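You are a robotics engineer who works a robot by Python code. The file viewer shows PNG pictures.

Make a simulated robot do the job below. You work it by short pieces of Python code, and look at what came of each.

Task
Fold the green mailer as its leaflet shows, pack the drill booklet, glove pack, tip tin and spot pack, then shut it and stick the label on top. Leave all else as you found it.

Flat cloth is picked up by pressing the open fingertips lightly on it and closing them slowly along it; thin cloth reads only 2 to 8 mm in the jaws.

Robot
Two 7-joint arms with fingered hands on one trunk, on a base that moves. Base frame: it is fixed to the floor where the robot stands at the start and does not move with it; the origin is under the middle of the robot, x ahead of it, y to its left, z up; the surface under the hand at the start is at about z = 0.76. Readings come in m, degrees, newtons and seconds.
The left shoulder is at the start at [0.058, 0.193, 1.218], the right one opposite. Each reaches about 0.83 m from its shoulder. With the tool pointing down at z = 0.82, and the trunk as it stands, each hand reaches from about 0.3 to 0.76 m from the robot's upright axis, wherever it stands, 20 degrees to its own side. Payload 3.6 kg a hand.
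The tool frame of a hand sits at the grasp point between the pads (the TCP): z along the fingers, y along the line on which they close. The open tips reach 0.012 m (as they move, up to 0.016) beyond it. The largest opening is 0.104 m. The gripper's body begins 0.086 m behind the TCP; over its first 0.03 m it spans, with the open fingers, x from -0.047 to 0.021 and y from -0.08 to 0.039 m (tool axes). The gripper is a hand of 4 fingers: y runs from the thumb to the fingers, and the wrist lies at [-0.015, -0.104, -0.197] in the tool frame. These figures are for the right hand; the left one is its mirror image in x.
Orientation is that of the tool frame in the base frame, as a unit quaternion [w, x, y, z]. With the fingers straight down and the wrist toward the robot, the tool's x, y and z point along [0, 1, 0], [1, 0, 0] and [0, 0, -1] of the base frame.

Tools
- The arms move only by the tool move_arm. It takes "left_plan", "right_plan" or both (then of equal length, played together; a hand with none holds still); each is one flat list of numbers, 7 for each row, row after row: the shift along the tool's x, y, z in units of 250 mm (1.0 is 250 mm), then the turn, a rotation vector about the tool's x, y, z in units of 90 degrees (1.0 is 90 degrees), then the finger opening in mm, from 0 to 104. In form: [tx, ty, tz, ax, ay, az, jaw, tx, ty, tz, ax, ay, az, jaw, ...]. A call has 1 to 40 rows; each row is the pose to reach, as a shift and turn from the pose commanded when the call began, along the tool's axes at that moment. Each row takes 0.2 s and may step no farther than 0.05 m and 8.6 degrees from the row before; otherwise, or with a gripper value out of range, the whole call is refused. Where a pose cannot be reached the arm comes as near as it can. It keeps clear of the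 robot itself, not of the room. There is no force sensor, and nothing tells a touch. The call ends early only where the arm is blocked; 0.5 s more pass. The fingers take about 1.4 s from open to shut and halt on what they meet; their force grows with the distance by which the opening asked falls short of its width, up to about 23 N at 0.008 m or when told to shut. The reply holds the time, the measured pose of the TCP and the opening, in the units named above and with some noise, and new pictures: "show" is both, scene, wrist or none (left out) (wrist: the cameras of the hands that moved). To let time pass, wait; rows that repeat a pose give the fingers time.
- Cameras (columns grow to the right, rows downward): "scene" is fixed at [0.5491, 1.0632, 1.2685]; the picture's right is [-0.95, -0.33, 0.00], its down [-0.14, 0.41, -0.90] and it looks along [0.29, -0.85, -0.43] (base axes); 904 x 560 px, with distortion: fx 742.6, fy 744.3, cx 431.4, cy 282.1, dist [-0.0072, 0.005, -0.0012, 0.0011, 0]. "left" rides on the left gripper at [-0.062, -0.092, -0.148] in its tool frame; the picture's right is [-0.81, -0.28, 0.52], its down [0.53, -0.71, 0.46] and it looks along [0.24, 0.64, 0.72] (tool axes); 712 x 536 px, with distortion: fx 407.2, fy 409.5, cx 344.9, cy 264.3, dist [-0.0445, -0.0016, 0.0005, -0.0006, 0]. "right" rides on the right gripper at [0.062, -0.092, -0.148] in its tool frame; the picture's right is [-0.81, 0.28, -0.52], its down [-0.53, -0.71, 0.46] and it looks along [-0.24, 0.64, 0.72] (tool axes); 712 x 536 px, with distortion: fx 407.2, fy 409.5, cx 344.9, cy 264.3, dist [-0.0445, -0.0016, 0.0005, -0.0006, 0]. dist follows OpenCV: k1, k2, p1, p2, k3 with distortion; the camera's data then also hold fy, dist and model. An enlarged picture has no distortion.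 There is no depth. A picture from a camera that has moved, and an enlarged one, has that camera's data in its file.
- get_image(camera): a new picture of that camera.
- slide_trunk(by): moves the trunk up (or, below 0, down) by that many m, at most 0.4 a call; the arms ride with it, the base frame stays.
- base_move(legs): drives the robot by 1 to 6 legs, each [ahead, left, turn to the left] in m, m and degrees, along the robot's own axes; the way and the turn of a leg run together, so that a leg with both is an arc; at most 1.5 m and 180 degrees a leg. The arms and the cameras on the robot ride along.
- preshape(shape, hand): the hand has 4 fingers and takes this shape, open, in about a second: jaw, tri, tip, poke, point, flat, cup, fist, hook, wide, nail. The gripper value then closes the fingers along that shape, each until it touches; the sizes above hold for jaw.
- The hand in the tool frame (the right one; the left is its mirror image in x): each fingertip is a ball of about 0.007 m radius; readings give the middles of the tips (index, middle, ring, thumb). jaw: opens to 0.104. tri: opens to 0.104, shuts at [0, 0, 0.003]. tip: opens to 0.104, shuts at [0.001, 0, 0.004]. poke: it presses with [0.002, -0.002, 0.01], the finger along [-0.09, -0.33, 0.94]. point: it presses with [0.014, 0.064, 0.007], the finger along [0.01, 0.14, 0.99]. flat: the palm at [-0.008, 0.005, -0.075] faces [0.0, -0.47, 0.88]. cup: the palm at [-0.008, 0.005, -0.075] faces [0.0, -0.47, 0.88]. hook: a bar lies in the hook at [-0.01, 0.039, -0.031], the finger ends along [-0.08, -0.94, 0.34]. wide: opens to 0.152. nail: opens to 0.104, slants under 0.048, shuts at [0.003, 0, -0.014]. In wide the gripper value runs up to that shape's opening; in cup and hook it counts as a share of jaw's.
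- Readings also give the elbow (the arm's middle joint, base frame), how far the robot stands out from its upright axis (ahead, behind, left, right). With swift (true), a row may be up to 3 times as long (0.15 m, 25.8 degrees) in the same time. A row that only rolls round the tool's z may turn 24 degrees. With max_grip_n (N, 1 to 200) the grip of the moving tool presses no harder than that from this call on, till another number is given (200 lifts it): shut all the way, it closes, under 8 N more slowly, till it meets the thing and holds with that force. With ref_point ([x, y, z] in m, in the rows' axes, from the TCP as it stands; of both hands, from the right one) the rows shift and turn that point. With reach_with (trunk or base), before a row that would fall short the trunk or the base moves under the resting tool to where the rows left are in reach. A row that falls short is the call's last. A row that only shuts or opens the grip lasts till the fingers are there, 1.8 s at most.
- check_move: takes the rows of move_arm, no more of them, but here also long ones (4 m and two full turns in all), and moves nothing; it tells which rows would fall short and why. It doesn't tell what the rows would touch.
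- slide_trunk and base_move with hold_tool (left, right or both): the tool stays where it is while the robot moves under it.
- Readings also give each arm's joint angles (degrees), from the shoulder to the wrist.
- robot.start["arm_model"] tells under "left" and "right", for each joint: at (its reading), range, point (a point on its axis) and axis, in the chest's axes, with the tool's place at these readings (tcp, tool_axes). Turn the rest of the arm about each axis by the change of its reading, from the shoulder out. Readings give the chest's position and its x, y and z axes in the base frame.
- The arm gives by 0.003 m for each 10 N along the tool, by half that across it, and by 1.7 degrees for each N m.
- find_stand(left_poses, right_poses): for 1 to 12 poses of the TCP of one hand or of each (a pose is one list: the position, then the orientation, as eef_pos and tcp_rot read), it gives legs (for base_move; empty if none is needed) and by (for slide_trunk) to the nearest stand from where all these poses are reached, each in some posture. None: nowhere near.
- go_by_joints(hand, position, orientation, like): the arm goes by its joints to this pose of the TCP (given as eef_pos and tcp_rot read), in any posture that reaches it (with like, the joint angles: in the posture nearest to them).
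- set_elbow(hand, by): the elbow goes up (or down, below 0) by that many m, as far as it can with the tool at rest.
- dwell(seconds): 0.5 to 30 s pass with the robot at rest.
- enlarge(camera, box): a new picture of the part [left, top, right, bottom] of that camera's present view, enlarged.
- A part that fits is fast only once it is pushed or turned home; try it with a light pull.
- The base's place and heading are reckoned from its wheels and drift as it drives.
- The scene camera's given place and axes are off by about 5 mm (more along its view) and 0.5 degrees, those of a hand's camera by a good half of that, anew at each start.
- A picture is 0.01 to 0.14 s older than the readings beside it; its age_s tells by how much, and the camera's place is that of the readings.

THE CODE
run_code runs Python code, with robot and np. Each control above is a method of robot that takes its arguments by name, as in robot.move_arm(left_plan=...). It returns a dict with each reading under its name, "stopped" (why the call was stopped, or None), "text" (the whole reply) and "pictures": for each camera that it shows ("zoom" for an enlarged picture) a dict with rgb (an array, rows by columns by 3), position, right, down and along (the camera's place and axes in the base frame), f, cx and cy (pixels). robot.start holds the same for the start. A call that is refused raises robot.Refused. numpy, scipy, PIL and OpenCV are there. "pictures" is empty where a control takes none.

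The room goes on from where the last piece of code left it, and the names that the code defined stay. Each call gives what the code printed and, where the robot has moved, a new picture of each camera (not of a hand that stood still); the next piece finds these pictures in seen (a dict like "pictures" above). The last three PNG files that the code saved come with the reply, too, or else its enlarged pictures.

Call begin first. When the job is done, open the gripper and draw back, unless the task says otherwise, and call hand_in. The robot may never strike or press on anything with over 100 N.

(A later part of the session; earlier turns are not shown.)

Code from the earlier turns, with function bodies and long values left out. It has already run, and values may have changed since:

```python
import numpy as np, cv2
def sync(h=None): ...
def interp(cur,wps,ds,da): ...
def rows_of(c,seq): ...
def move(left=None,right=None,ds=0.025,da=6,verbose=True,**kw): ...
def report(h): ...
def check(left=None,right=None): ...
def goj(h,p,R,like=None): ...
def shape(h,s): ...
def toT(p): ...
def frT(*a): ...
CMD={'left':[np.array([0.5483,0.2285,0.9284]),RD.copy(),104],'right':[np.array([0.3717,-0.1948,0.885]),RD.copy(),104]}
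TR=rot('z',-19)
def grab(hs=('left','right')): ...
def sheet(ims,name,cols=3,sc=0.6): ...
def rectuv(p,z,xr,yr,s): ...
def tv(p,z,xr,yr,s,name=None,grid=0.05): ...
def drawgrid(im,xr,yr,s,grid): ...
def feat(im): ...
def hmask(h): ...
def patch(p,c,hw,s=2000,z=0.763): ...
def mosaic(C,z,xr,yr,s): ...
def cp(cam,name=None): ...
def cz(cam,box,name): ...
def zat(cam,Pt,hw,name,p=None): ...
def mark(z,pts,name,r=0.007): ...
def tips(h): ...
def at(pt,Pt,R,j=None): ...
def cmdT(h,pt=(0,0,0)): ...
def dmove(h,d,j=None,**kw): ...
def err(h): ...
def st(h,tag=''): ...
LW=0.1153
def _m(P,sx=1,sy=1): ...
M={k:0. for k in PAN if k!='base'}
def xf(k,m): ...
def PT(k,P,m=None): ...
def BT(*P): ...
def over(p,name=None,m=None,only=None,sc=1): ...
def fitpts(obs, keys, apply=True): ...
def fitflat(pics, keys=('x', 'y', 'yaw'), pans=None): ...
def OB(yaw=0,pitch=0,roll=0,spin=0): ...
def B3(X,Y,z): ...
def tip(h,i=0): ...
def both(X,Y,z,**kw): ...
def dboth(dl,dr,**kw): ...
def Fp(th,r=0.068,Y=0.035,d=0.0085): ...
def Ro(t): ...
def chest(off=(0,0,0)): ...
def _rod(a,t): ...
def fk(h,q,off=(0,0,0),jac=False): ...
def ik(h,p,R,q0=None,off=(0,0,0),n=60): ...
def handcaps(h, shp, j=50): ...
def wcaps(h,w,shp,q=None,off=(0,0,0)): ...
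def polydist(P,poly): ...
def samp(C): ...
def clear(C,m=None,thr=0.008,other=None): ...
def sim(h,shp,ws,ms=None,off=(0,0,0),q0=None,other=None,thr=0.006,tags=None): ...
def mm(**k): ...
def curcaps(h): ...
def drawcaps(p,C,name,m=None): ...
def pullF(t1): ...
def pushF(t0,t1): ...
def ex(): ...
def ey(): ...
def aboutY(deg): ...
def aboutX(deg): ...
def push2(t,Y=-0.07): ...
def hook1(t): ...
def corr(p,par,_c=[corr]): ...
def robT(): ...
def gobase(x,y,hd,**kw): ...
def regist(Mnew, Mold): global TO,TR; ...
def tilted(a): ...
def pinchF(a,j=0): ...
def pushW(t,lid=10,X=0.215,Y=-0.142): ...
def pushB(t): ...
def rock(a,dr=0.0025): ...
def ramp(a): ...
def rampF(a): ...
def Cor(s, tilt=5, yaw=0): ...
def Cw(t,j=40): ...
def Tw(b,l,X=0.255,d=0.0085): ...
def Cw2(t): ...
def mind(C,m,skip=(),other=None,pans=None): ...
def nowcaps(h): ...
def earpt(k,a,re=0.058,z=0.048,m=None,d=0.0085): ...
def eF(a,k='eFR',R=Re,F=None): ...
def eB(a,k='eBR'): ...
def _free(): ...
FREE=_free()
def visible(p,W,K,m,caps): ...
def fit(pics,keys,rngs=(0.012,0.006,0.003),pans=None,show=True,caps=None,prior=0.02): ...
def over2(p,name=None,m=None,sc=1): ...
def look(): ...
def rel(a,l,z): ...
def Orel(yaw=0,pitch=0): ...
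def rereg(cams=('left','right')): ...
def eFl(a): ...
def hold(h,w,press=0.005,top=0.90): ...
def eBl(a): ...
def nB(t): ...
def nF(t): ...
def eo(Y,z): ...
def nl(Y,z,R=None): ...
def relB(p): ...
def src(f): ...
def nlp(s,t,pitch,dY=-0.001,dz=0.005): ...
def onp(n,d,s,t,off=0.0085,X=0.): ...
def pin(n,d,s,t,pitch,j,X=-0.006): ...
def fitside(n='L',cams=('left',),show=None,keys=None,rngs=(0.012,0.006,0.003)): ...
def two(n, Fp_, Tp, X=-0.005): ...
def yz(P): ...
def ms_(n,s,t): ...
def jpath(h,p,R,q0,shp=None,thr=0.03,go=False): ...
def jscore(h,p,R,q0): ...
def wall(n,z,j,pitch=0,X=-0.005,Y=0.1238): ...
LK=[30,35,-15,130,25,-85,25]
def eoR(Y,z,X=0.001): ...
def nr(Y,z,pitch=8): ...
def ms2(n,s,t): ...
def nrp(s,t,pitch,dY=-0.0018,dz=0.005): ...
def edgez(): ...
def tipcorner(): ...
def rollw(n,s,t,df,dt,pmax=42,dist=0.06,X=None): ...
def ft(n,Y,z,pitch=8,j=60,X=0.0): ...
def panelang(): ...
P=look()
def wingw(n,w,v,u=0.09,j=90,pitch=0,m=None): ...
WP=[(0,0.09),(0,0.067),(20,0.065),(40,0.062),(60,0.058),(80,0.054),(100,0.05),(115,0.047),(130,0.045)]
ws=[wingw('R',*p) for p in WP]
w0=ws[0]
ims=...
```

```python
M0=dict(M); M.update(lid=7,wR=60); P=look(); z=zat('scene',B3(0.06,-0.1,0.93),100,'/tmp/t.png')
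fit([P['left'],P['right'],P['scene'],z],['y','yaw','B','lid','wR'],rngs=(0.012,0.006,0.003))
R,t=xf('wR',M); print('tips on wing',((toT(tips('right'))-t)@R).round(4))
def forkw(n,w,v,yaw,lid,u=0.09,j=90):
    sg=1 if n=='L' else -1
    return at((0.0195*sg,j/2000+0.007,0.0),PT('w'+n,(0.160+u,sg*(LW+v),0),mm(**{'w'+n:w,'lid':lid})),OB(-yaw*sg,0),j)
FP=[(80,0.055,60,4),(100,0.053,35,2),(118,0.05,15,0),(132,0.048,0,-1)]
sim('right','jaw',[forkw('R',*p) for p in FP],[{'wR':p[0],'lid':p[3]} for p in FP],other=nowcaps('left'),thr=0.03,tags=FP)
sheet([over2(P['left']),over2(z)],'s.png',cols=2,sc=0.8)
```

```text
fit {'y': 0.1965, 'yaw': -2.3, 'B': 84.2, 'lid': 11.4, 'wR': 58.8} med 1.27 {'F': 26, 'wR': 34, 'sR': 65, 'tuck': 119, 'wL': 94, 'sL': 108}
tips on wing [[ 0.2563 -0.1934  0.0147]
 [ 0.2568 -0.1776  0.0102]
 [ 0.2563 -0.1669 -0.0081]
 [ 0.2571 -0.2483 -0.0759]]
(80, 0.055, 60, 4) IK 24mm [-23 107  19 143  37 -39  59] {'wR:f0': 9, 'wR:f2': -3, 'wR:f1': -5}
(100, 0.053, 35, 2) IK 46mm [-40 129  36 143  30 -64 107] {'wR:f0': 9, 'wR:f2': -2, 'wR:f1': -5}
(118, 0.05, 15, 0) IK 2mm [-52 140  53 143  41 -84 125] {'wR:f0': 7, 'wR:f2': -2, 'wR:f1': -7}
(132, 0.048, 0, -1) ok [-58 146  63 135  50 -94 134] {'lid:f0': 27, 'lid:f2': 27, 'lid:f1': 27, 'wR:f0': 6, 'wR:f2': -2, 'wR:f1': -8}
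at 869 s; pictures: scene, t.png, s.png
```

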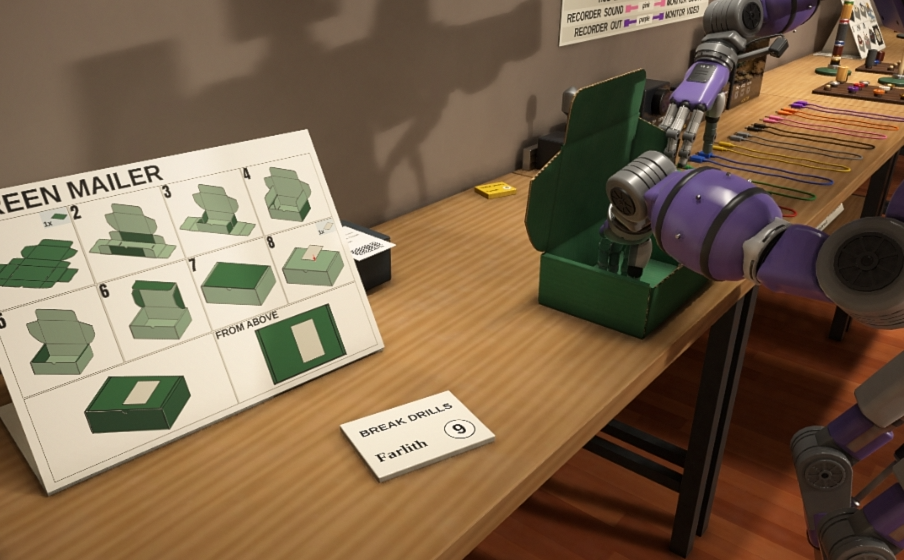

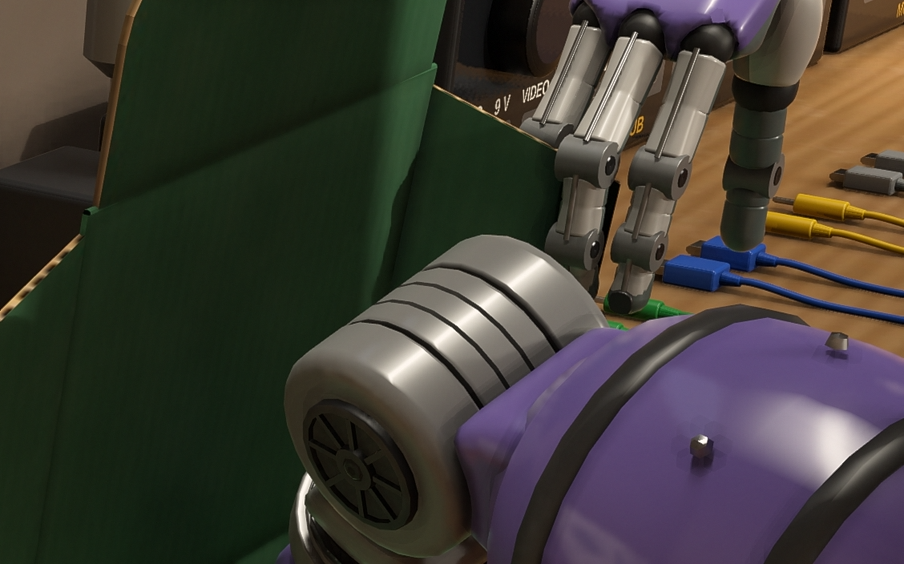

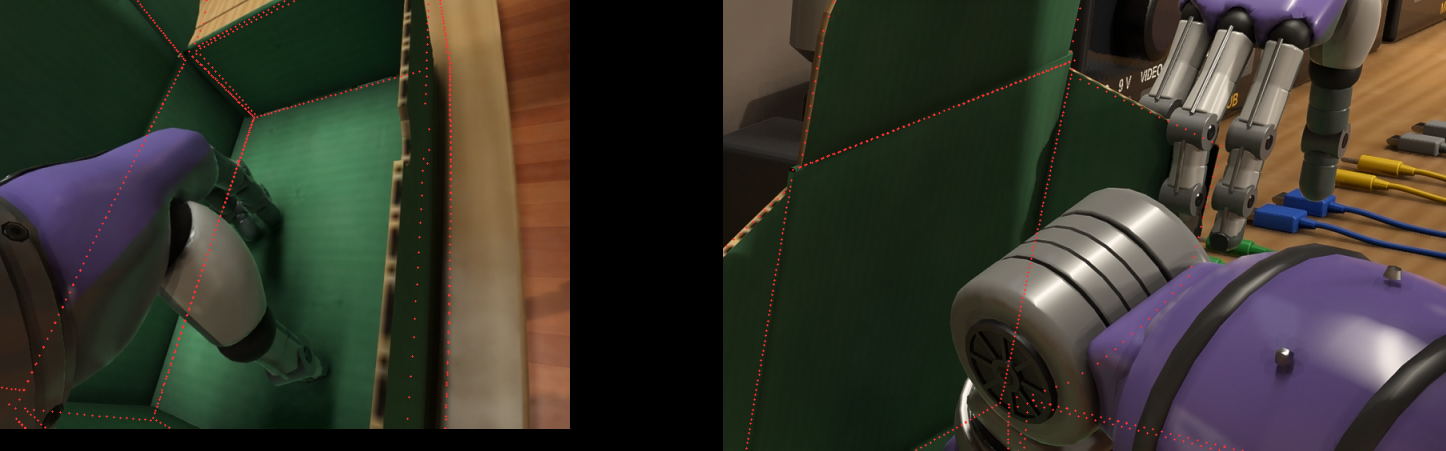

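```python
move(right=[ws[4],ws[3],ws[2]],ds=0.008,verbose=False)
dmove('right',-ey()*0.035-ex()*0.005,ds=0.008,verbose=False); dmove('right',-ey()*0.03-ex()*0.06,verbose=False); sync('right')
M.update(lid=3,wR=20); P=look(); z=zat('scene',B3(0.06,-0.1,0.93),100,'/tmp/t.png')
fit([P['left'],P['right'],P['scene'],z],['x','y','yaw','B','lid','wR'],rngs=(0.012,0.006,0.003))
def fing(n,w,pitch=50,yaw=15,u=0.092,m=None,back=0.0):
    # stretched index sweeping a wing: on its edge up to ~75 deg, then the tip on its outer face
    sg=1 if n=='L' else -1; mm_=dict(m or M); mm_['w'+n]=w; R=OB(-yaw*sg,pitch); pt=np.array([0.014*-sg,0.064,0.0])
    if w<=75:
        e=PT('w'+n,(0.160+u,sg*(LW+0.069),0),mm_); d=TR.T@R[:,2]; d[2]=0; d/=np.linalg.norm(d); side=np.array([-d[1],d[0],0])*sg
        P_=e+d*0.02+side*(0.008+back)
    else: P_=PT('w'+n,(0.160+u,sg*(LW+0.048),-0.0087),mm_)
    return at(pt,P_,R,None)
WS=[20,35,50,65,90,110,130]
sim('right','point',[fing('R',20,back=0.02)]+[fing('R',w) for w in WS],[{}]+[{'wR':w} for w in WS],other=nowcaps('left'),thr=0.02,tags=['pre']+WS)
sheet([over2(P['right']),over2(z)],'s.png',cols=2,sc=0.8)
```

```text
fit {'x': 0.5595, 'y': 0.1813, 'yaw': -9.5, 'B': 90.7, 'lid': -0.7, 'wR': 9.3} med 0.82 {'F': 164, 'wR': 53, 'sR': 79, 'tuck': 128, 'wL': 87, 'sL': 106}
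pre ok [-26  -9  10 134  59   8 -56] {'wR:f0': 14}
20 ok [-26 -11   7 133  61   8 -63] {'wR:f0': 1, 'wR:th': 13}
35 ok [-28  -9   2 134  63  13 -65] {'wR:f0': 1, 'wR:th': 13}
50 ok [-29  -7  -3 134  64  18 -68] {'wR:f0': 1, 'wR:th': 13}
65 ok [-29  -7  -7 133  65  21 -72] {'wR:f0': 1, 'wR:th': 13}
90 ok [-27  -7 -12 132  67  25 -78] {'wR:f0': 0, 'wR:th': 16}
110 ok [-25  -6 -15 131  70  27 -83] {'wR:f0': 0}
130 ok [-21  -6 -17 129  74  29 -88] {'wR:f0': 0}
at 874 s; pictures: scene, right, t.png, s.png
```

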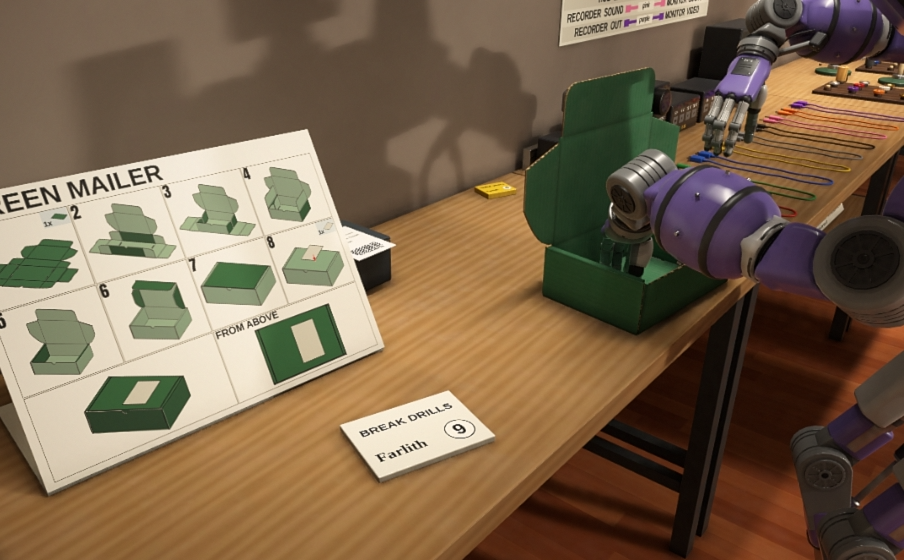

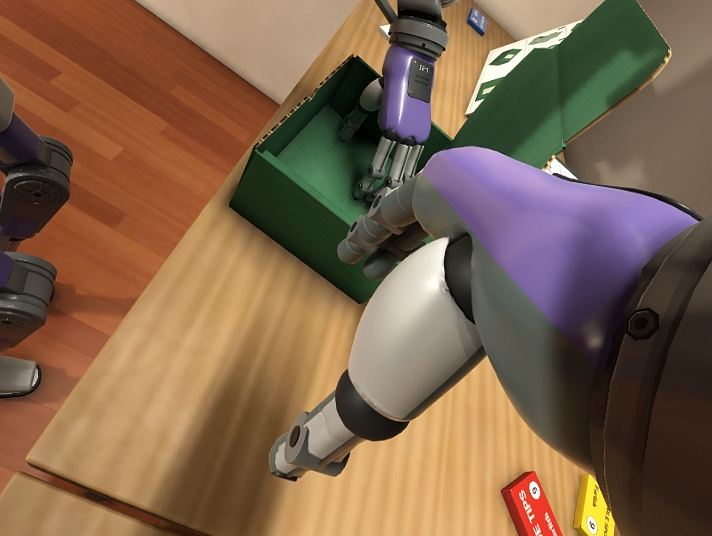

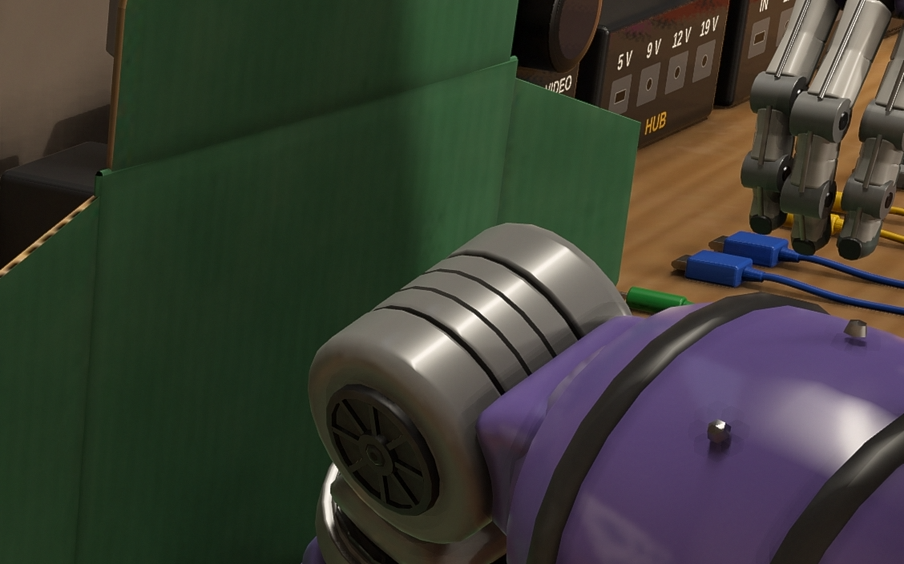

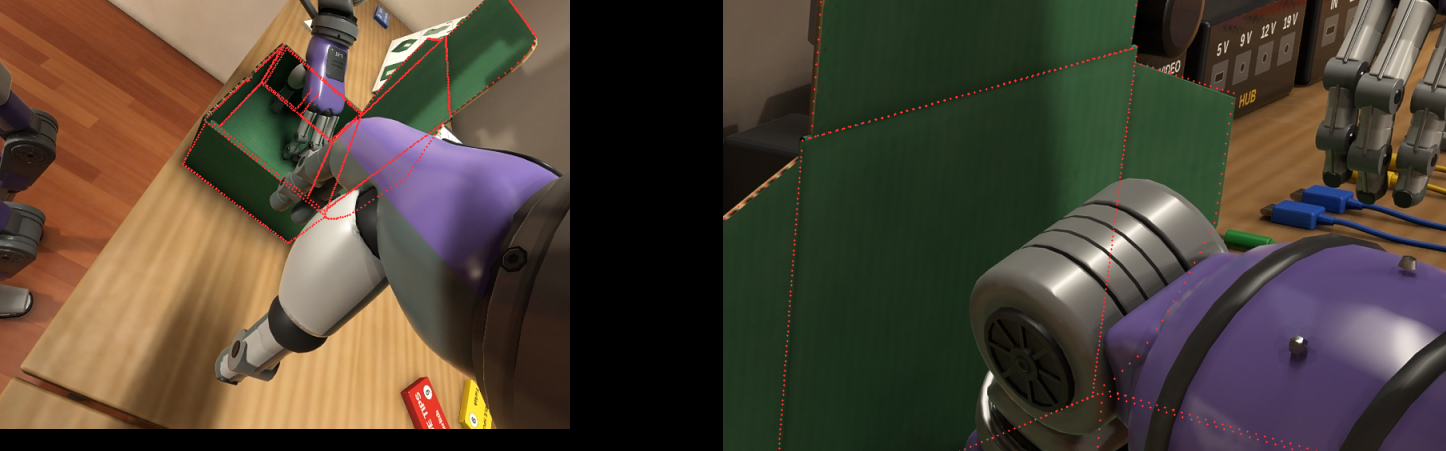

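```python
def fing(n,w,pitch=42,yaw=33,u=0.092,m=None,back=0.0,v=0.052):
    sg=1 if n=='L' else -1; mm_=dict(m or M); mm_['w'+n]=w; R=OB(-yaw*sg,pitch); pt=np.array([0.014*-sg,0.064,0.0])
    if w<=50:
        e=PT('w'+n,(0.160+u,sg*(LW+0.069),0),mm_); d=TR.T@R[:,2]; d[2]=0; d/=np.linalg.norm(d); side=np.array([-d[1],d[0],0])*sg
        P_=e+d*0.016+side*(0.008+back)
    else: P_=PT('w'+n,(0.160+u,sg*(LW+v),-0.0087),mm_)
    return at(pt,P_,R,None)
M.update(B=87,lid=3,wR=10)
WS=[10,25,38,50,70,90,110,130]
pre=fing('R',10,back=0.025)
sim('right','point',[pre]+[fing('R',w) for w in WS],[{}]+[{'wR':w} for w in WS],other=nowcaps('left'),thr=0.012,tags=['pre']+WS)
dmove('right',-ey()*0.02,verbose=False); shape('right','point')
move(right=[(pre[0]-TR@ex()*0.04-TR@ey()*0.02,pre[1],None),pre]); sync('right')
ims=[]
for w in WS[:6]:
    move(right=[fing('R',w)],ds=0.006,verbose=False); print(w,np.round(err('right'),1),np.round(err('left'),1)); ims+=[cp('right')]
sheet(ims,'s.png',cols=3,sc=0.6)
```

```text
pre ok [-20  -3  29 135  70 -26 -53] {}
10 ok [-21  -5  25 137  64 -23 -51] {'wR:f0': 1}
25 ok [-25  -4  21 139  63 -19 -51] {'wR:f0': 1}
38 ok [-27  -4  18 140  61 -17 -51] {'wR:f0': 0}
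50 ok [-29  -5  15 141  58 -15 -50] {'wR:f0': 0}
70 ok [-29  -7  11 141  52 -14 -49] {'wR:f0': 0}
90 ok [-29  -9   7 141  45 -13 -46] {'wR:f0': 0}
110 ok [-27 -11   4 141  37 -14 -41] {'wR:f0': 0}
130 ok [-23 -12   3 140  28 -16 -35] {'wR:f0': 0}
right point 0.0 [[0.0134, 0.0672, -0.0023], [-0.0088, -0.0083, -0.0517], [-0.0249, -0.01, -0.0572], [0.0178, 0.0316, -0.0258]] None
right T [ 0.5919 -0.0662  0.8889] err mm [-0.   1.1 -0.5] ang 0.5 open 0.0958 J [-22.6, 3.6, 25.7, 135.1, 65.7, -18.9, -46.0]
10 [0.9 1.1 1. ] [ 2.3 -4.1  6.5]
25 [1.  1.5 0.8] [ 2.3 -4.1  6.5]
38 [1.  0.3 0.3] [ 2.4 -4.1  6.5]
50 [0.9 1.3 0.7] [ 1.6 -3.3  6.2]
70 [-0.5  0.6  0.4] [ 1.7 -3.1  6.2]
90 [ 1.1  0.1 -0.5] [ 1.6 -3.   6.1]
at 889 s; pictures: scene, right, s.png
```

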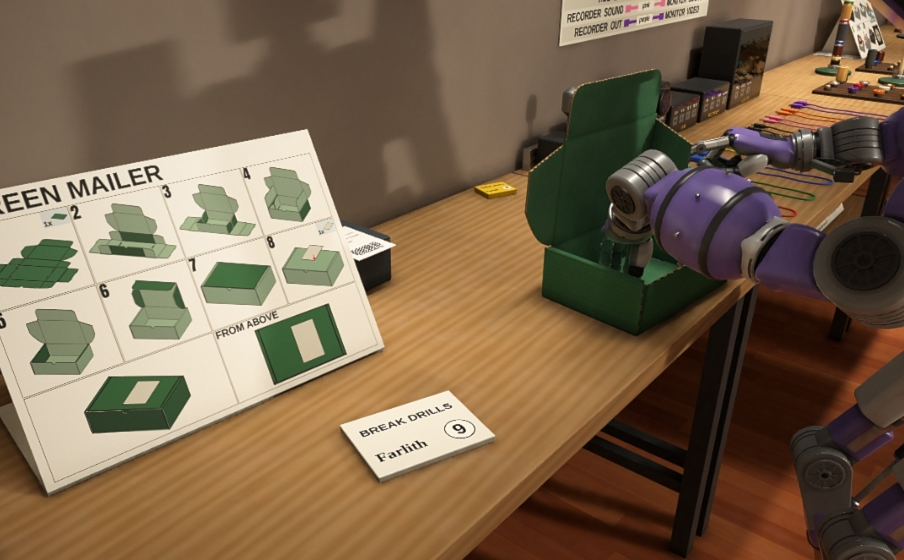

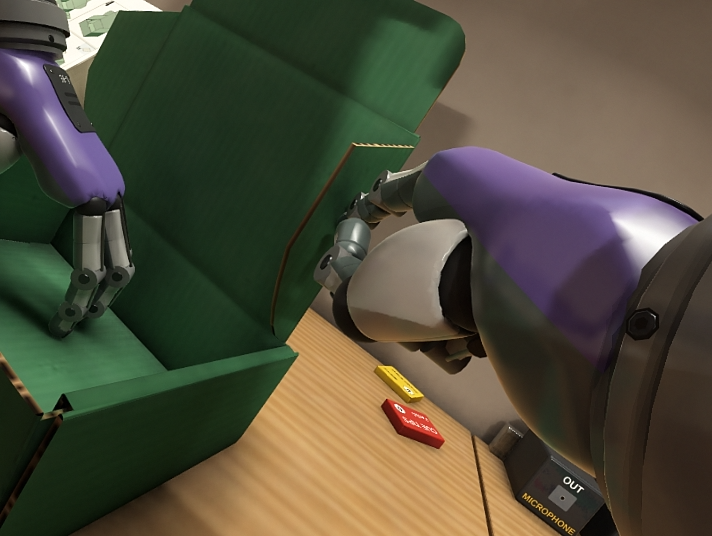

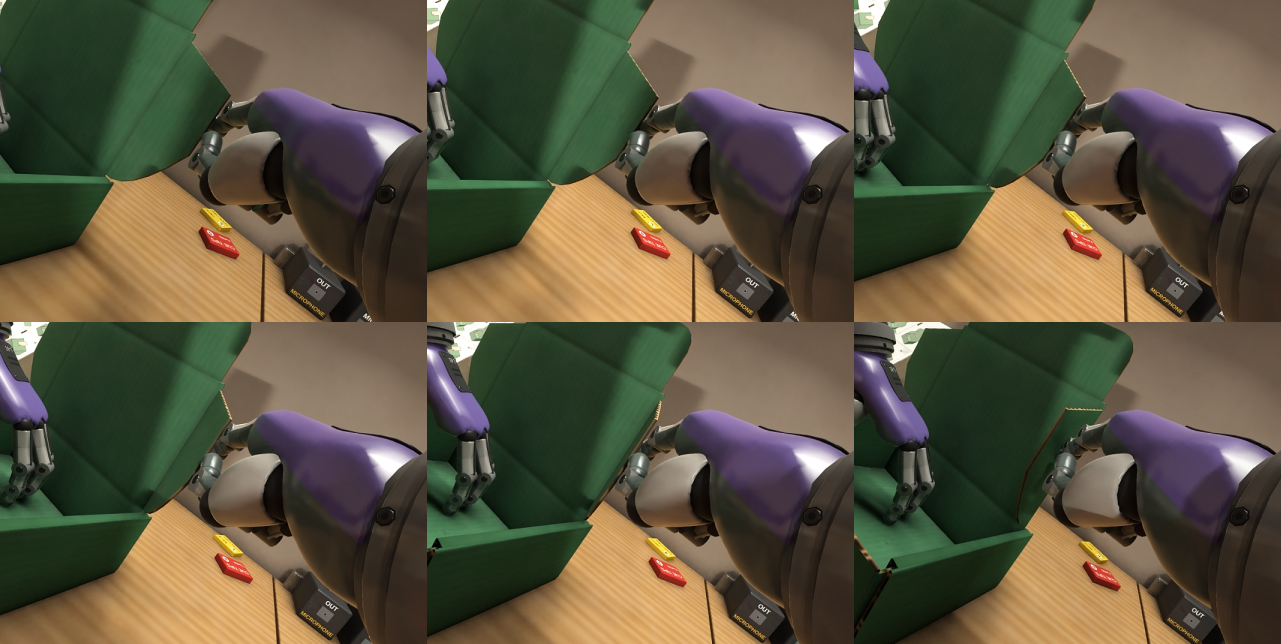

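```python
def fitwing(n,w,keys=('lid',),cams=('right',),scene=True):
    M['w'+n]=w; ps=[cp(c) for c in cams]+([cp('scene')] if scene else []); fit(ps,list(keys)+['w'+n],rngs=(0.012,0.006,0.003)); return ps
M['lid']=6; ps=fitwing('R',90,('yaw','y','lid')); R,t=xf('wR',M); print('tip on wing',((toT(tips('right'))[0]-t)@R).round(4))
ims=[]
for w,lid in ((110,2),(128,-1)):
    move(right=[fing('R',w,m=mm(lid=lid),v=0.046)],ds=0.006,verbose=False); M['lid']=lid; ps=fitwing('R',w); R,t=xf('wR',M); print('tip on wing',((toT(tips('right'))[0]-t)@R).round(4)); ims.append(over2(ps[0]))
sheet(ims,'s.png',cols=2,sc=0.8)
```

```text
fit {'yaw': -9.2, 'y': 0.1816, 'lid': 8.0, 'wR': 92.8} med 0.68 {'tuck': 86, 'wL': 74, 'sL': 100, 'wR': 58, 'sR': 78, 'F': 58}
tip on wing [ 0.2553 -0.1588 -0.0119]
fit {'lid': 5.2, 'wR': 119.0} med 0.86 {'F': 61, 'tuck': 91, 'wL': 74, 'sL': 98, 'wR': 55, 'sR': 69}
tip on wing [ 0.2542 -0.1533 -0.0135]
fit {'lid': 1.0, 'wR': 139.7} med 1.14 {'tuck': 95, 'wL': 74, 'sL': 98, 'wR': 48, 'sR': 58, 'F': 59}
tip on wing [ 0.2511 -0.1563 -0.0172]
at 891 s; pictures: scene, right, s.png
```

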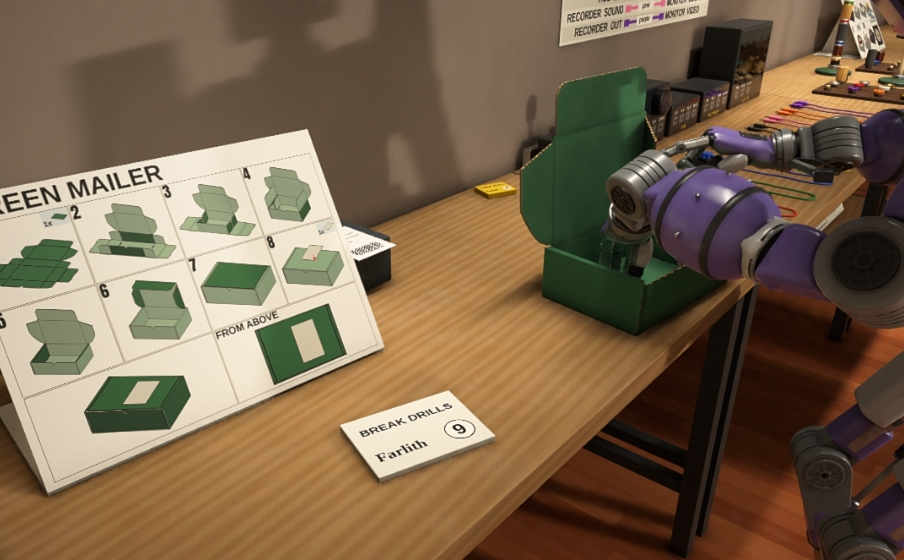

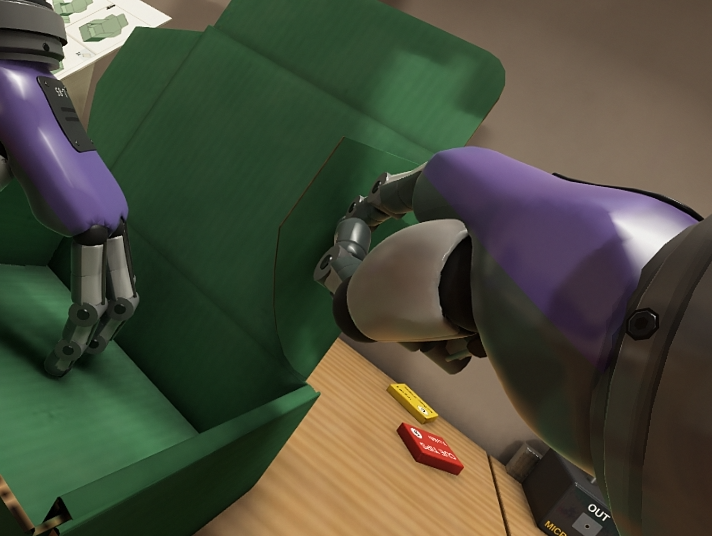

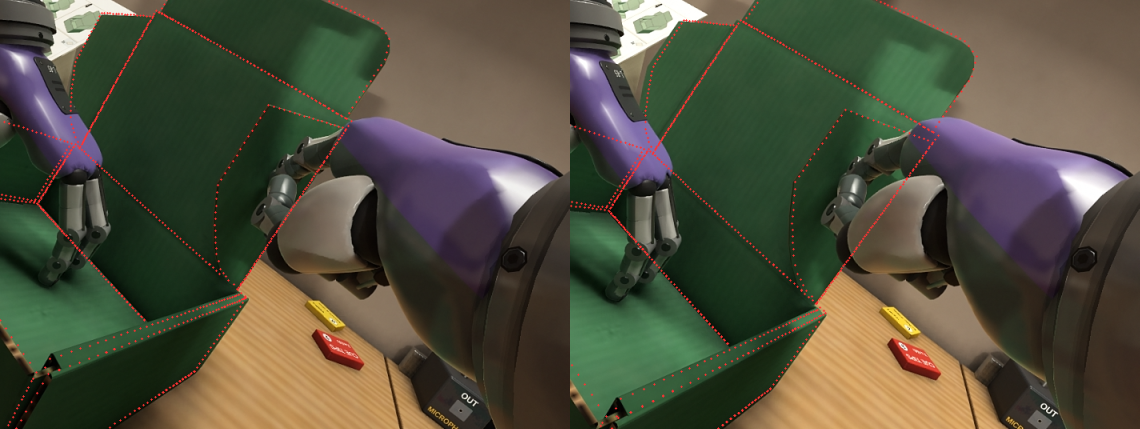

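```python
move(right=[fing('R',105,m=mm(lid=1),v=0.05),fing('R',80,m=mm(lid=1),v=0.052)],ds=0.01,verbose=False); dmove('right',-ey()*0.03-ex()*0.03,verbose=False); sync('right')
ps=fitwing('R',93,('x','y','yaw','B','lid'),cams=('right','left')); over2(ps[0],'r.png')
```

```text
fit {'x': 0.5621, 'y': 0.1816, 'yaw': -9.1, 'B': 91.5, 'lid': -1.9, 'wR': 90.5} med 0.68 {'F': 136, 'tuck': 99, 'wL': 73, 'sL': 97, 'wR': 67, 'sR': 101}
at 893 s; pictures: scene, right, r.png
```

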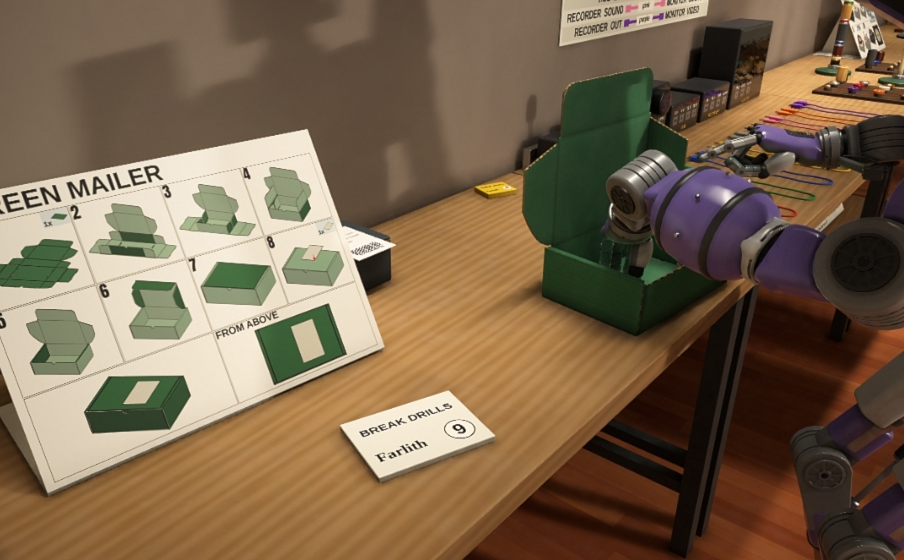

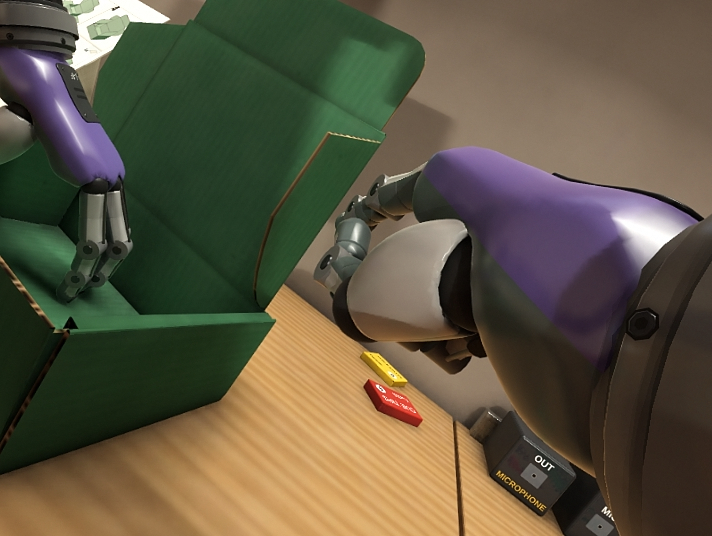

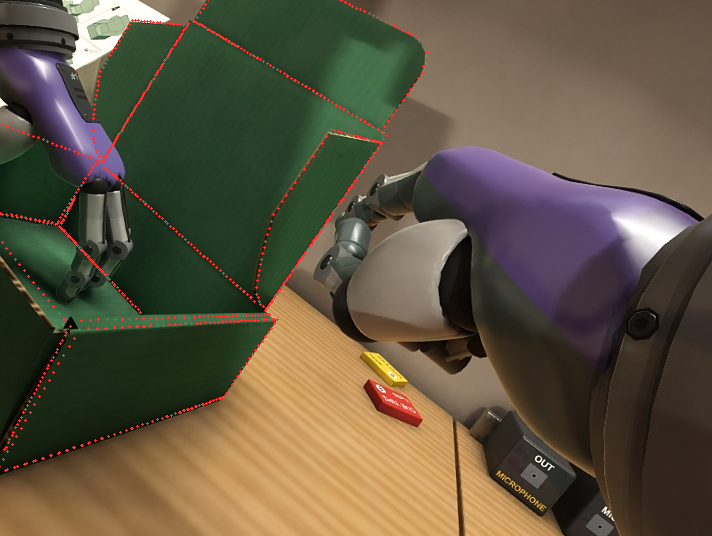

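```python
M.update(B=88,lid=1.5)
move(left=[(frT(B3(-0.01,0.042,0.80)),None,60),(frT(B3(-0.03,0.042,0.89)),None,60)],verbose=False); sync('left')
c=robT(); gobase(0.03,c[1],c[2]); shape('right','jaw')
move(left=[(rel(0.42,0.26,0.93),Orel(-10),60)],right=[(rel(0.42,-0.26,0.93),Orel(10),60)],verbose=False)
c=robT(); gobase(c[0],c[1],0); gobase(0.03,0.37,-35); print(cmdT('left'),cmdT('right'))
move(right=[(frT(0.41,0.15,0.91),OB(30),70)],left=[(frT(0.46,0.46,0.90),OB(-55),60)])
P=look(); sheet([over2(P['left']),over2(P['right'])],'s.png',cols=2,sc=0.9)
```

```text
base [ 0.0275  0.0631 25.6968] None
right jaw 0.0915 [[0.0066, 0.0591, 0.0025], [-0.0107, 0.05, 0.0046], [-0.0272, 0.0522, 0.0019], [0.0025, -0.0519, 0.0034]] None
!! SHORT time_s: 898.4
left_eef_pos: [0.4521, 0.1118, 0.8926]
left_tcp_rot: [0.0, 0.986, 0.165, 0.002]
left_opening: 0.0579
left_shape: jaw
left_fingertips: [[-0.0064, 0.037, 0.0037], [0.0109, 0.0375, 0.0039], [0.0279, 0.037, 0.0004], [-0.0001, -0.038, 0.003]]
left_joint angles: [56.0, 26.1, -40.9, 113.2, 59.8, -82.4, -23.3]
left_elbow: [0.2305, 0.3898, 0.9821]
right_eef_pos: [0.356, -0.1265, 0.8911]
right_tcp_rot: [0.235, 0.624, 0.7, 0.255]
right_opening: 0.0936
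right_shape: jaw
right_fingertips: [[0.0055, 0.0535, 0.004], [-0.0111, 0.0558, 0.0042], [-0.0277, 0.0527, -0.0003], [0.0002, -0.0533, 0.003]]
right_joint angles: [-38.4, 10.4, 4.2, 143.7, -52.9, -8.2, 62.2]
right_elbow: [-0.1202, -0.2236, 1.0457]
right hand out of reach, approached as far as the arm can: row 1 (row 1: joint 4 at its end (1 is at the shoulder); short by 0.006 m and 2.0 degrees)
left joints allow a turn about the tool's z of: [170.0, -120.0]
right joints allow a turn about the tool's z of: [10.0, -50.0]
trunk travel left (down, up): [-0.444, 0.092]
robot x, y, heading: [0.0438, 0.0508, 7.8]
stands out: [0.466, 0.265, 0.386, 0.324]
chest position: [0.0824, 0.055, 1.2219]
chest axes: [[0.9056, 0.1216, -0.4063], [-0.133, 0.9911, 0.0], [0.4027, 0.054, 0.9137]]
Traceback (most recent call last):
  File "code163", line 4, in <module>
    move(left=[(rel(0.42,0.26,0.93),Orel(-10),60)],right=[(rel(0.42,-0.26,0.93),Orel(10),60)],verbose=False)
    ~~~~^^^^^^^^^^^^^^^^^^^^^^^^^^^^^^^^^^^^^^^^^^^^^^^^^^^^^^^^^^^^^^^^^^^^^^^^^^^^^^^^^^^^^^^^^^^^^^^^^^^^
Short
at 898 s; pictures: scene, right, left
```

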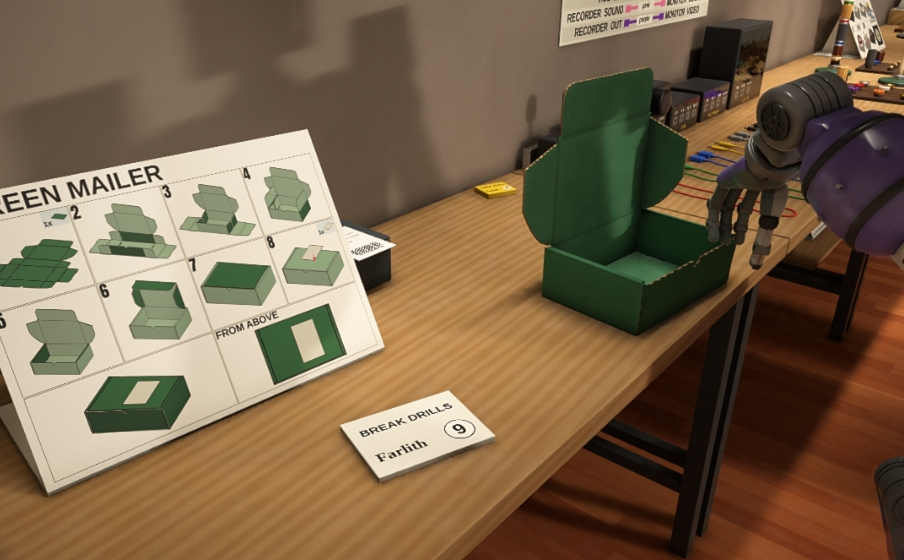

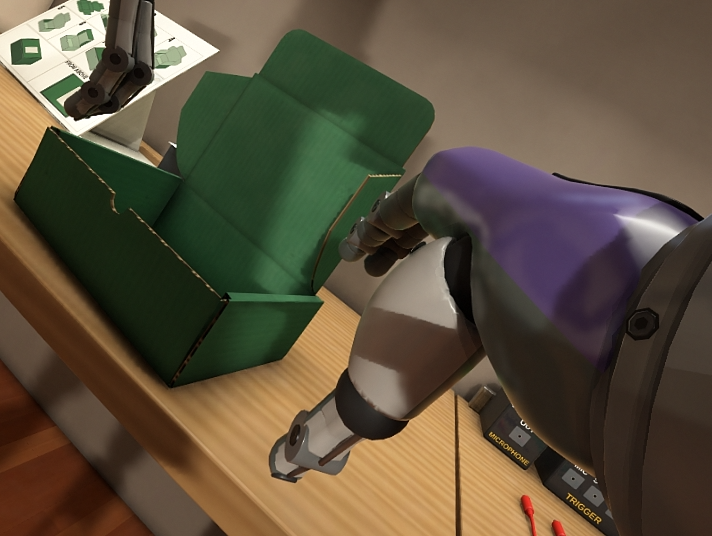

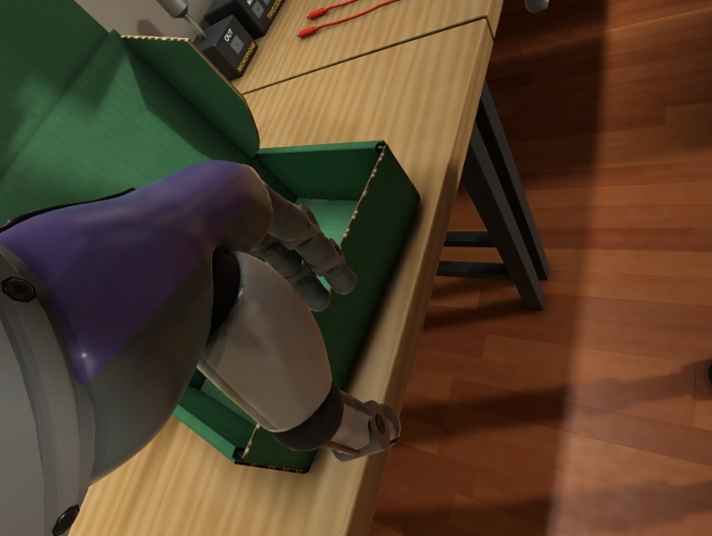

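```python
w=(rel(0.40,-0.24,0.885),Orel(5,25),60); check(right=[w,(rel(0.42,-0.26,0.92),Orel(10),60)])
move(right=[w,(rel(0.42,-0.26,0.92),Orel(10),60)])
move(left=[(rel(0.42,0.26,0.93),Orel(-10),60)])
c=robT(); gobase(c[0],c[1],0); gobase(0.03,0.37,-35); print(cmdT('left'),cmdT('right'))
move(right=[(frT(0.41,0.15,0.91),OB(30),70)],left=[(frT(0.46,0.46,0.90),OB(-55),60)])
P=look(); sheet([over2(P['left']),over2(P['right'])],'s.png',cols=2,sc=0.9)
```

```text
right hand would fall short: row 1 (row 1: joint 4 at its end (1 is at the shoulder); short by 0.107 m and 15.0 degrees; another posture of the arm reaches the last pose; with reach_with the robot looks for a place from which the rows are in reach)
right fingertips at the last pose, as now bent (base frame): [[0.544, -0.129, 0.915], [0.551, -0.145, 0.915], [0.554, -0.161, 0.919], [0.445, -0.167, 0.917]]
!! SHORT time_s: 899.3
left_eef_pos: [0.4525, 0.1115, 0.8934]
left_tcp_rot: [0.0, 0.987, 0.164, 0.002]
left_opening: 0.0579
left_shape: jaw
left_fingertips: [[-0.0064, 0.037, 0.0037], [0.0109, 0.0375, 0.0039], [0.0279, 0.037, 0.0004], [-0.0001, -0.038, 0.003]]
left_joint angles: [56.2, 26.1, -40.9, 113.1, 60.0, -82.6, -23.3]
left_elbow: [0.2337, 0.3916, 0.9817]
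right_eef_pos: [0.3801, -0.13, 0.8872]
right_tcp_rot: [0.216, 0.623, 0.713, 0.24]
right_opening: 0.0662
right_shape: jaw
right_fingertips: [[0.0058, 0.0377, 0.0049], [-0.0106, 0.0384, 0.0042], [-0.0279, 0.039, 0.0001], [-0.0005, -0.0391, 0.0026]]
right_joint angles: [-32.8, 23.7, 1.5, 143.8, -44.5, -20.8, 61.4]
right_elbow: [-0.0805, -0.2832, 1.033]
right hand out of reach, approached as far as the arm can: row 2 (row 2: joint 4 at its end (1 is at the shoulder); short by 0.023 m and 4.0 degrees)
right joints allow a turn about the tool's z of: [0.0, -70.0]
trunk travel left (down, up): [-0.444, 0.092]
robot x, y, heading: [0.0437, 0.0509, 7.8]
stands out: [0.467, 0.26, 0.386, 0.385]
chest position: [0.0821, 0.0554, 1.2219]
chest axes: [[0.9057, 0.1216, -0.4062], [-0.1331, 0.9911, -0.0002], [0.4025, 0.0542, 0.9138]]
Traceback (most recent call last):
  File "code164", line 2, in <module>
    move(right=[w,(rel(0.42,-0.26,0.92),Orel(10),60)])
    ~~~~^^^^^^^^^^^^^^^^^^^^^^^^^^^^^^^^^^^^^^^^^^^^^^
Short
at 899 s; pictures: scene, right
```

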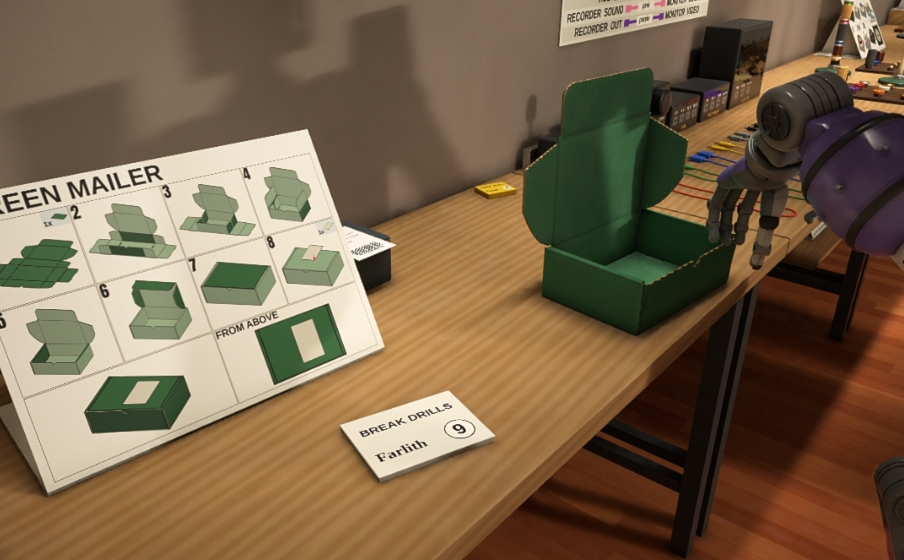

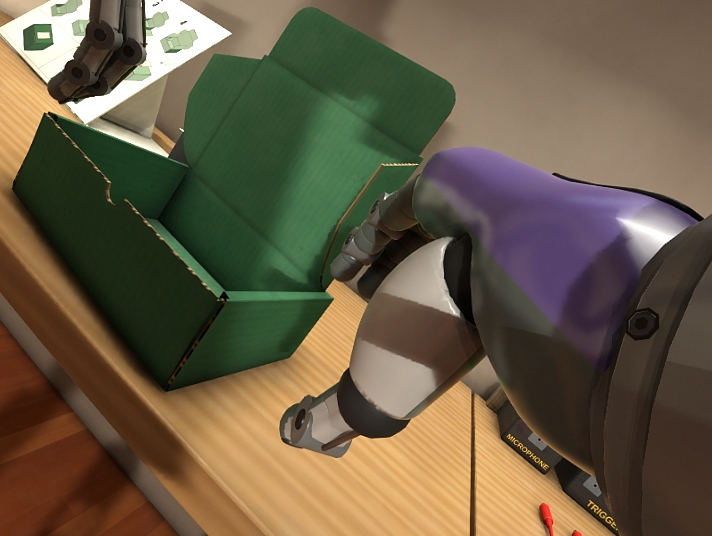

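```python
def safe(h,wps,**kw):
    r=robot.check_move(**{h+'_plan':rows_of(CMD[h],interp(CMD[h],wps,1,1))})
    if 'every row is in reach' not in r['text']: print('NOT MOVED:',r['text'][:420]); return False
    move(**{h:wps},**kw); return True
print(cmdT('right'))
ok=safe('right',[(frT(0.58,-0.14,0.88),None,60),(frT(0.56,-0.14,0.90),Orel(10,0),60),(rel(0.42,-0.26,0.92),Orel(10),60)])
if ok:
    safe('left',[(rel(0.42,0.26,0.93),Orel(-10),60)])
    c=robT(); gobase(c[0],c[1],0); gobase(0.03,0.37,-35); print(cmdT('left'),cmdT('right'))
    safe('right',[(frT(0.41,0.15,0.91),OB(30),70)]); safe('left',[(frT(0.47,0.47,0.90),OB(-55),60)])
    P=look(); sheet([over2(P['left']),over2(P['right'])],'s.png',cols=2,sc=0.9)
```

```text
[ 0.4027 -0.0056  0.8872]
right T [0.5175 0.0132 0.9208] err mm [-0.6  2.2  0.8] ang 0.3 open 0.0609 J [-47.5, 101.9, 48.0, 132.2, 41.3, -47.4, 64.0]
left T [0.2931 0.4802 0.932 ] err mm [0.4 0.8 2. ] ang 0.1 open 0.0579 J [25.6, 51.6, -2.1, 132.7, 43.5, -81.4, 24.9]
base [ 0.0284  0.0618 -0.7032] None
base [  0.0251   0.3763 -35.5032] None
[0.5202 0.3476 0.9321] [ 0.2215 -0.0743  0.9199]
NOT MOVED: right hand would fall short: row 1 (row 1: joint 1, 2 at its end (1 is at the shoulder); short by 0.016 m and 2.0 degrees; another posture of the arm reaches the last pose; with reach_with the robot looks for a place from which the rows are in reach)
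right fingertips at the last pose, as now bent (base frame): [[0.471, 0.024, 0.907], [0.472, 0.007, 0.907], [0.474, -0.01, 0.911], [0.396, 0.014, 0.908]]
left T [0.4694 0.4695 0.9003] err mm [-0.6 -0.5  0.3] ang 0.3 open 0.0579 J [-19.0, 47.4, 38.0, 134.2, 69.9, -65.7, -17.1]
at 916 s; pictures: scene, right, left, s.png
```

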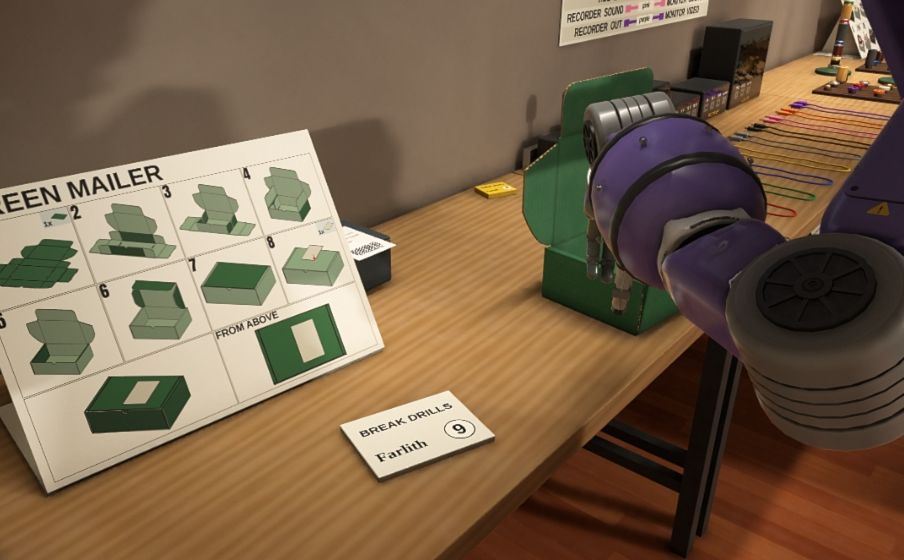

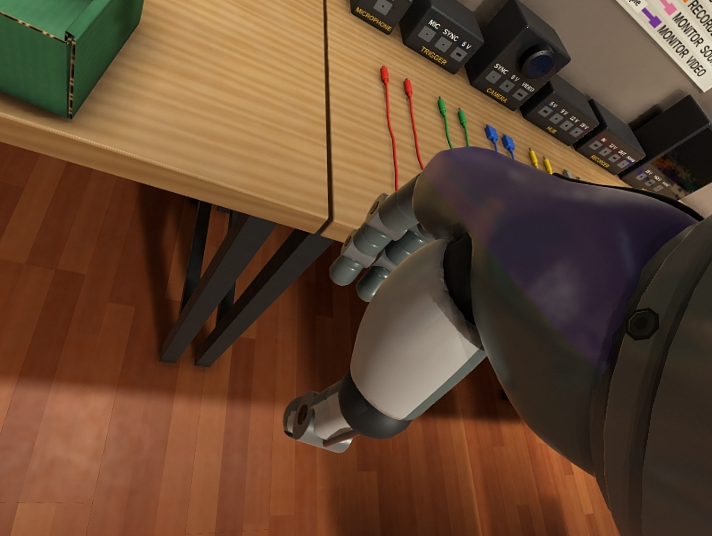

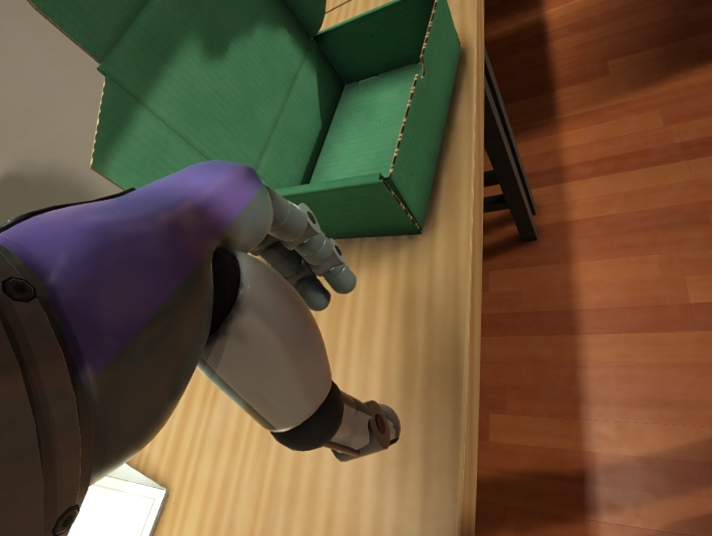

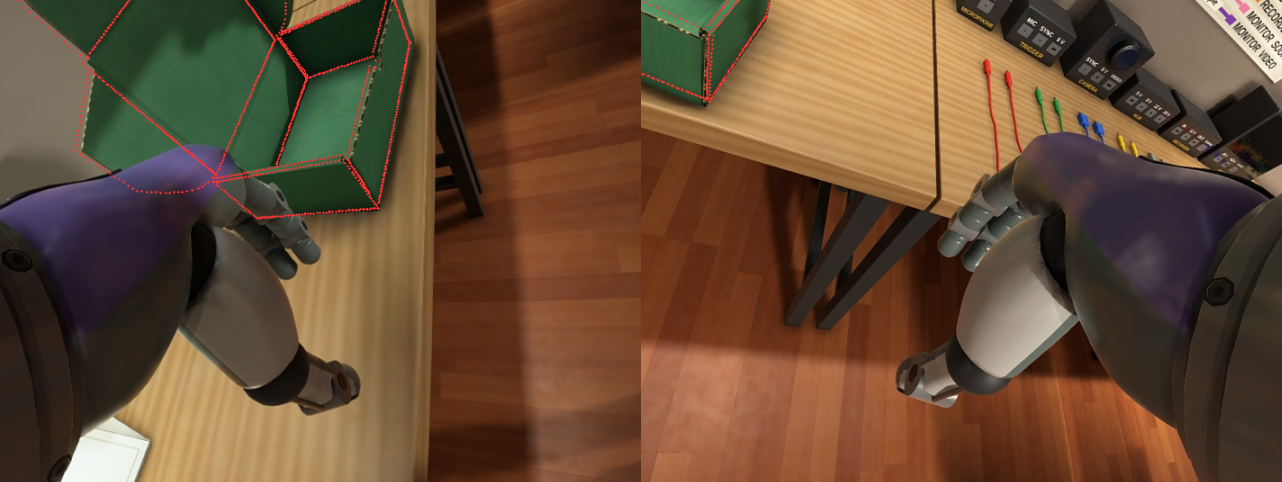

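```python
goj('right',rel(0.42,-0.26,0.92),Orel(10),like=LK); sync('right')
safe('right',[(frT(0.38,0.17,0.91),OB(40),70)])
P=rereg()
gobase(0.175,0.372,-35); print(cmdT('left'),cmdT('right'))
P=rereg(); fit([P['left'],P['right']],['x','y','yaw','B','lid','wL','wR'])
sheet([over2(P['left']),over2(P['right'])],'s.png',cols=2,sc=0.9); print(robT())
```

```text
right T [ 0.2174 -0.0794  0.9203] err mm [ 1.3 -0.1  0.3] ang 0.2 open 0.0609 J [24.3, 47.1, -0.4, 132.1, 41.2, -83.0, 21.4]
right T [0.3787 0.1702 0.9093] err mm [-1.3  0.2 -0.7] ang 0.5 open 0.0711 J [55.4, 18.7, -43.0, 117.6, 45.7, -86.2, -6.3]
fit {'x': 0.5555, 'y': 0.1833, 'yaw': -10.0} med 0.65 {'F': 150, 'tuck': 19, 'wL': 52, 'sL': 90, 'wR': 10, 'sR': 55}
drift -6.563404738243017 1.7251792837883195 -0.9178487103557202
base [  0.1743   0.3777 -34.0853] None
[0.6191 0.474  0.8992] [0.5328 0.1719 0.9097]
fit {'x': 0.5629, 'y': 0.1825, 'yaw': -8.8} med 0.67 {'wL': 65, 'sL': 132, 'sR': 21, 'F': 74, 'tuck': 1, 'wR': 9}
drift 0.8552763257999585 0.9067584870527667 0.26309296273745275
fit {'x': 0.5624, 'y': 0.1817, 'yaw': -9.3, 'B': 90.9, 'lid': -0.4, 'wL': -2.5, 'wR': 88.0} med 0.45 {'wL': 65, 'sL': 134, 'sR': 12, 'F': 75, 'tuck': 1, 'wR': 22}
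[  0.1744   0.3785 -34.3484]
at 925 s; pictures: scene, right, left, s.png
```

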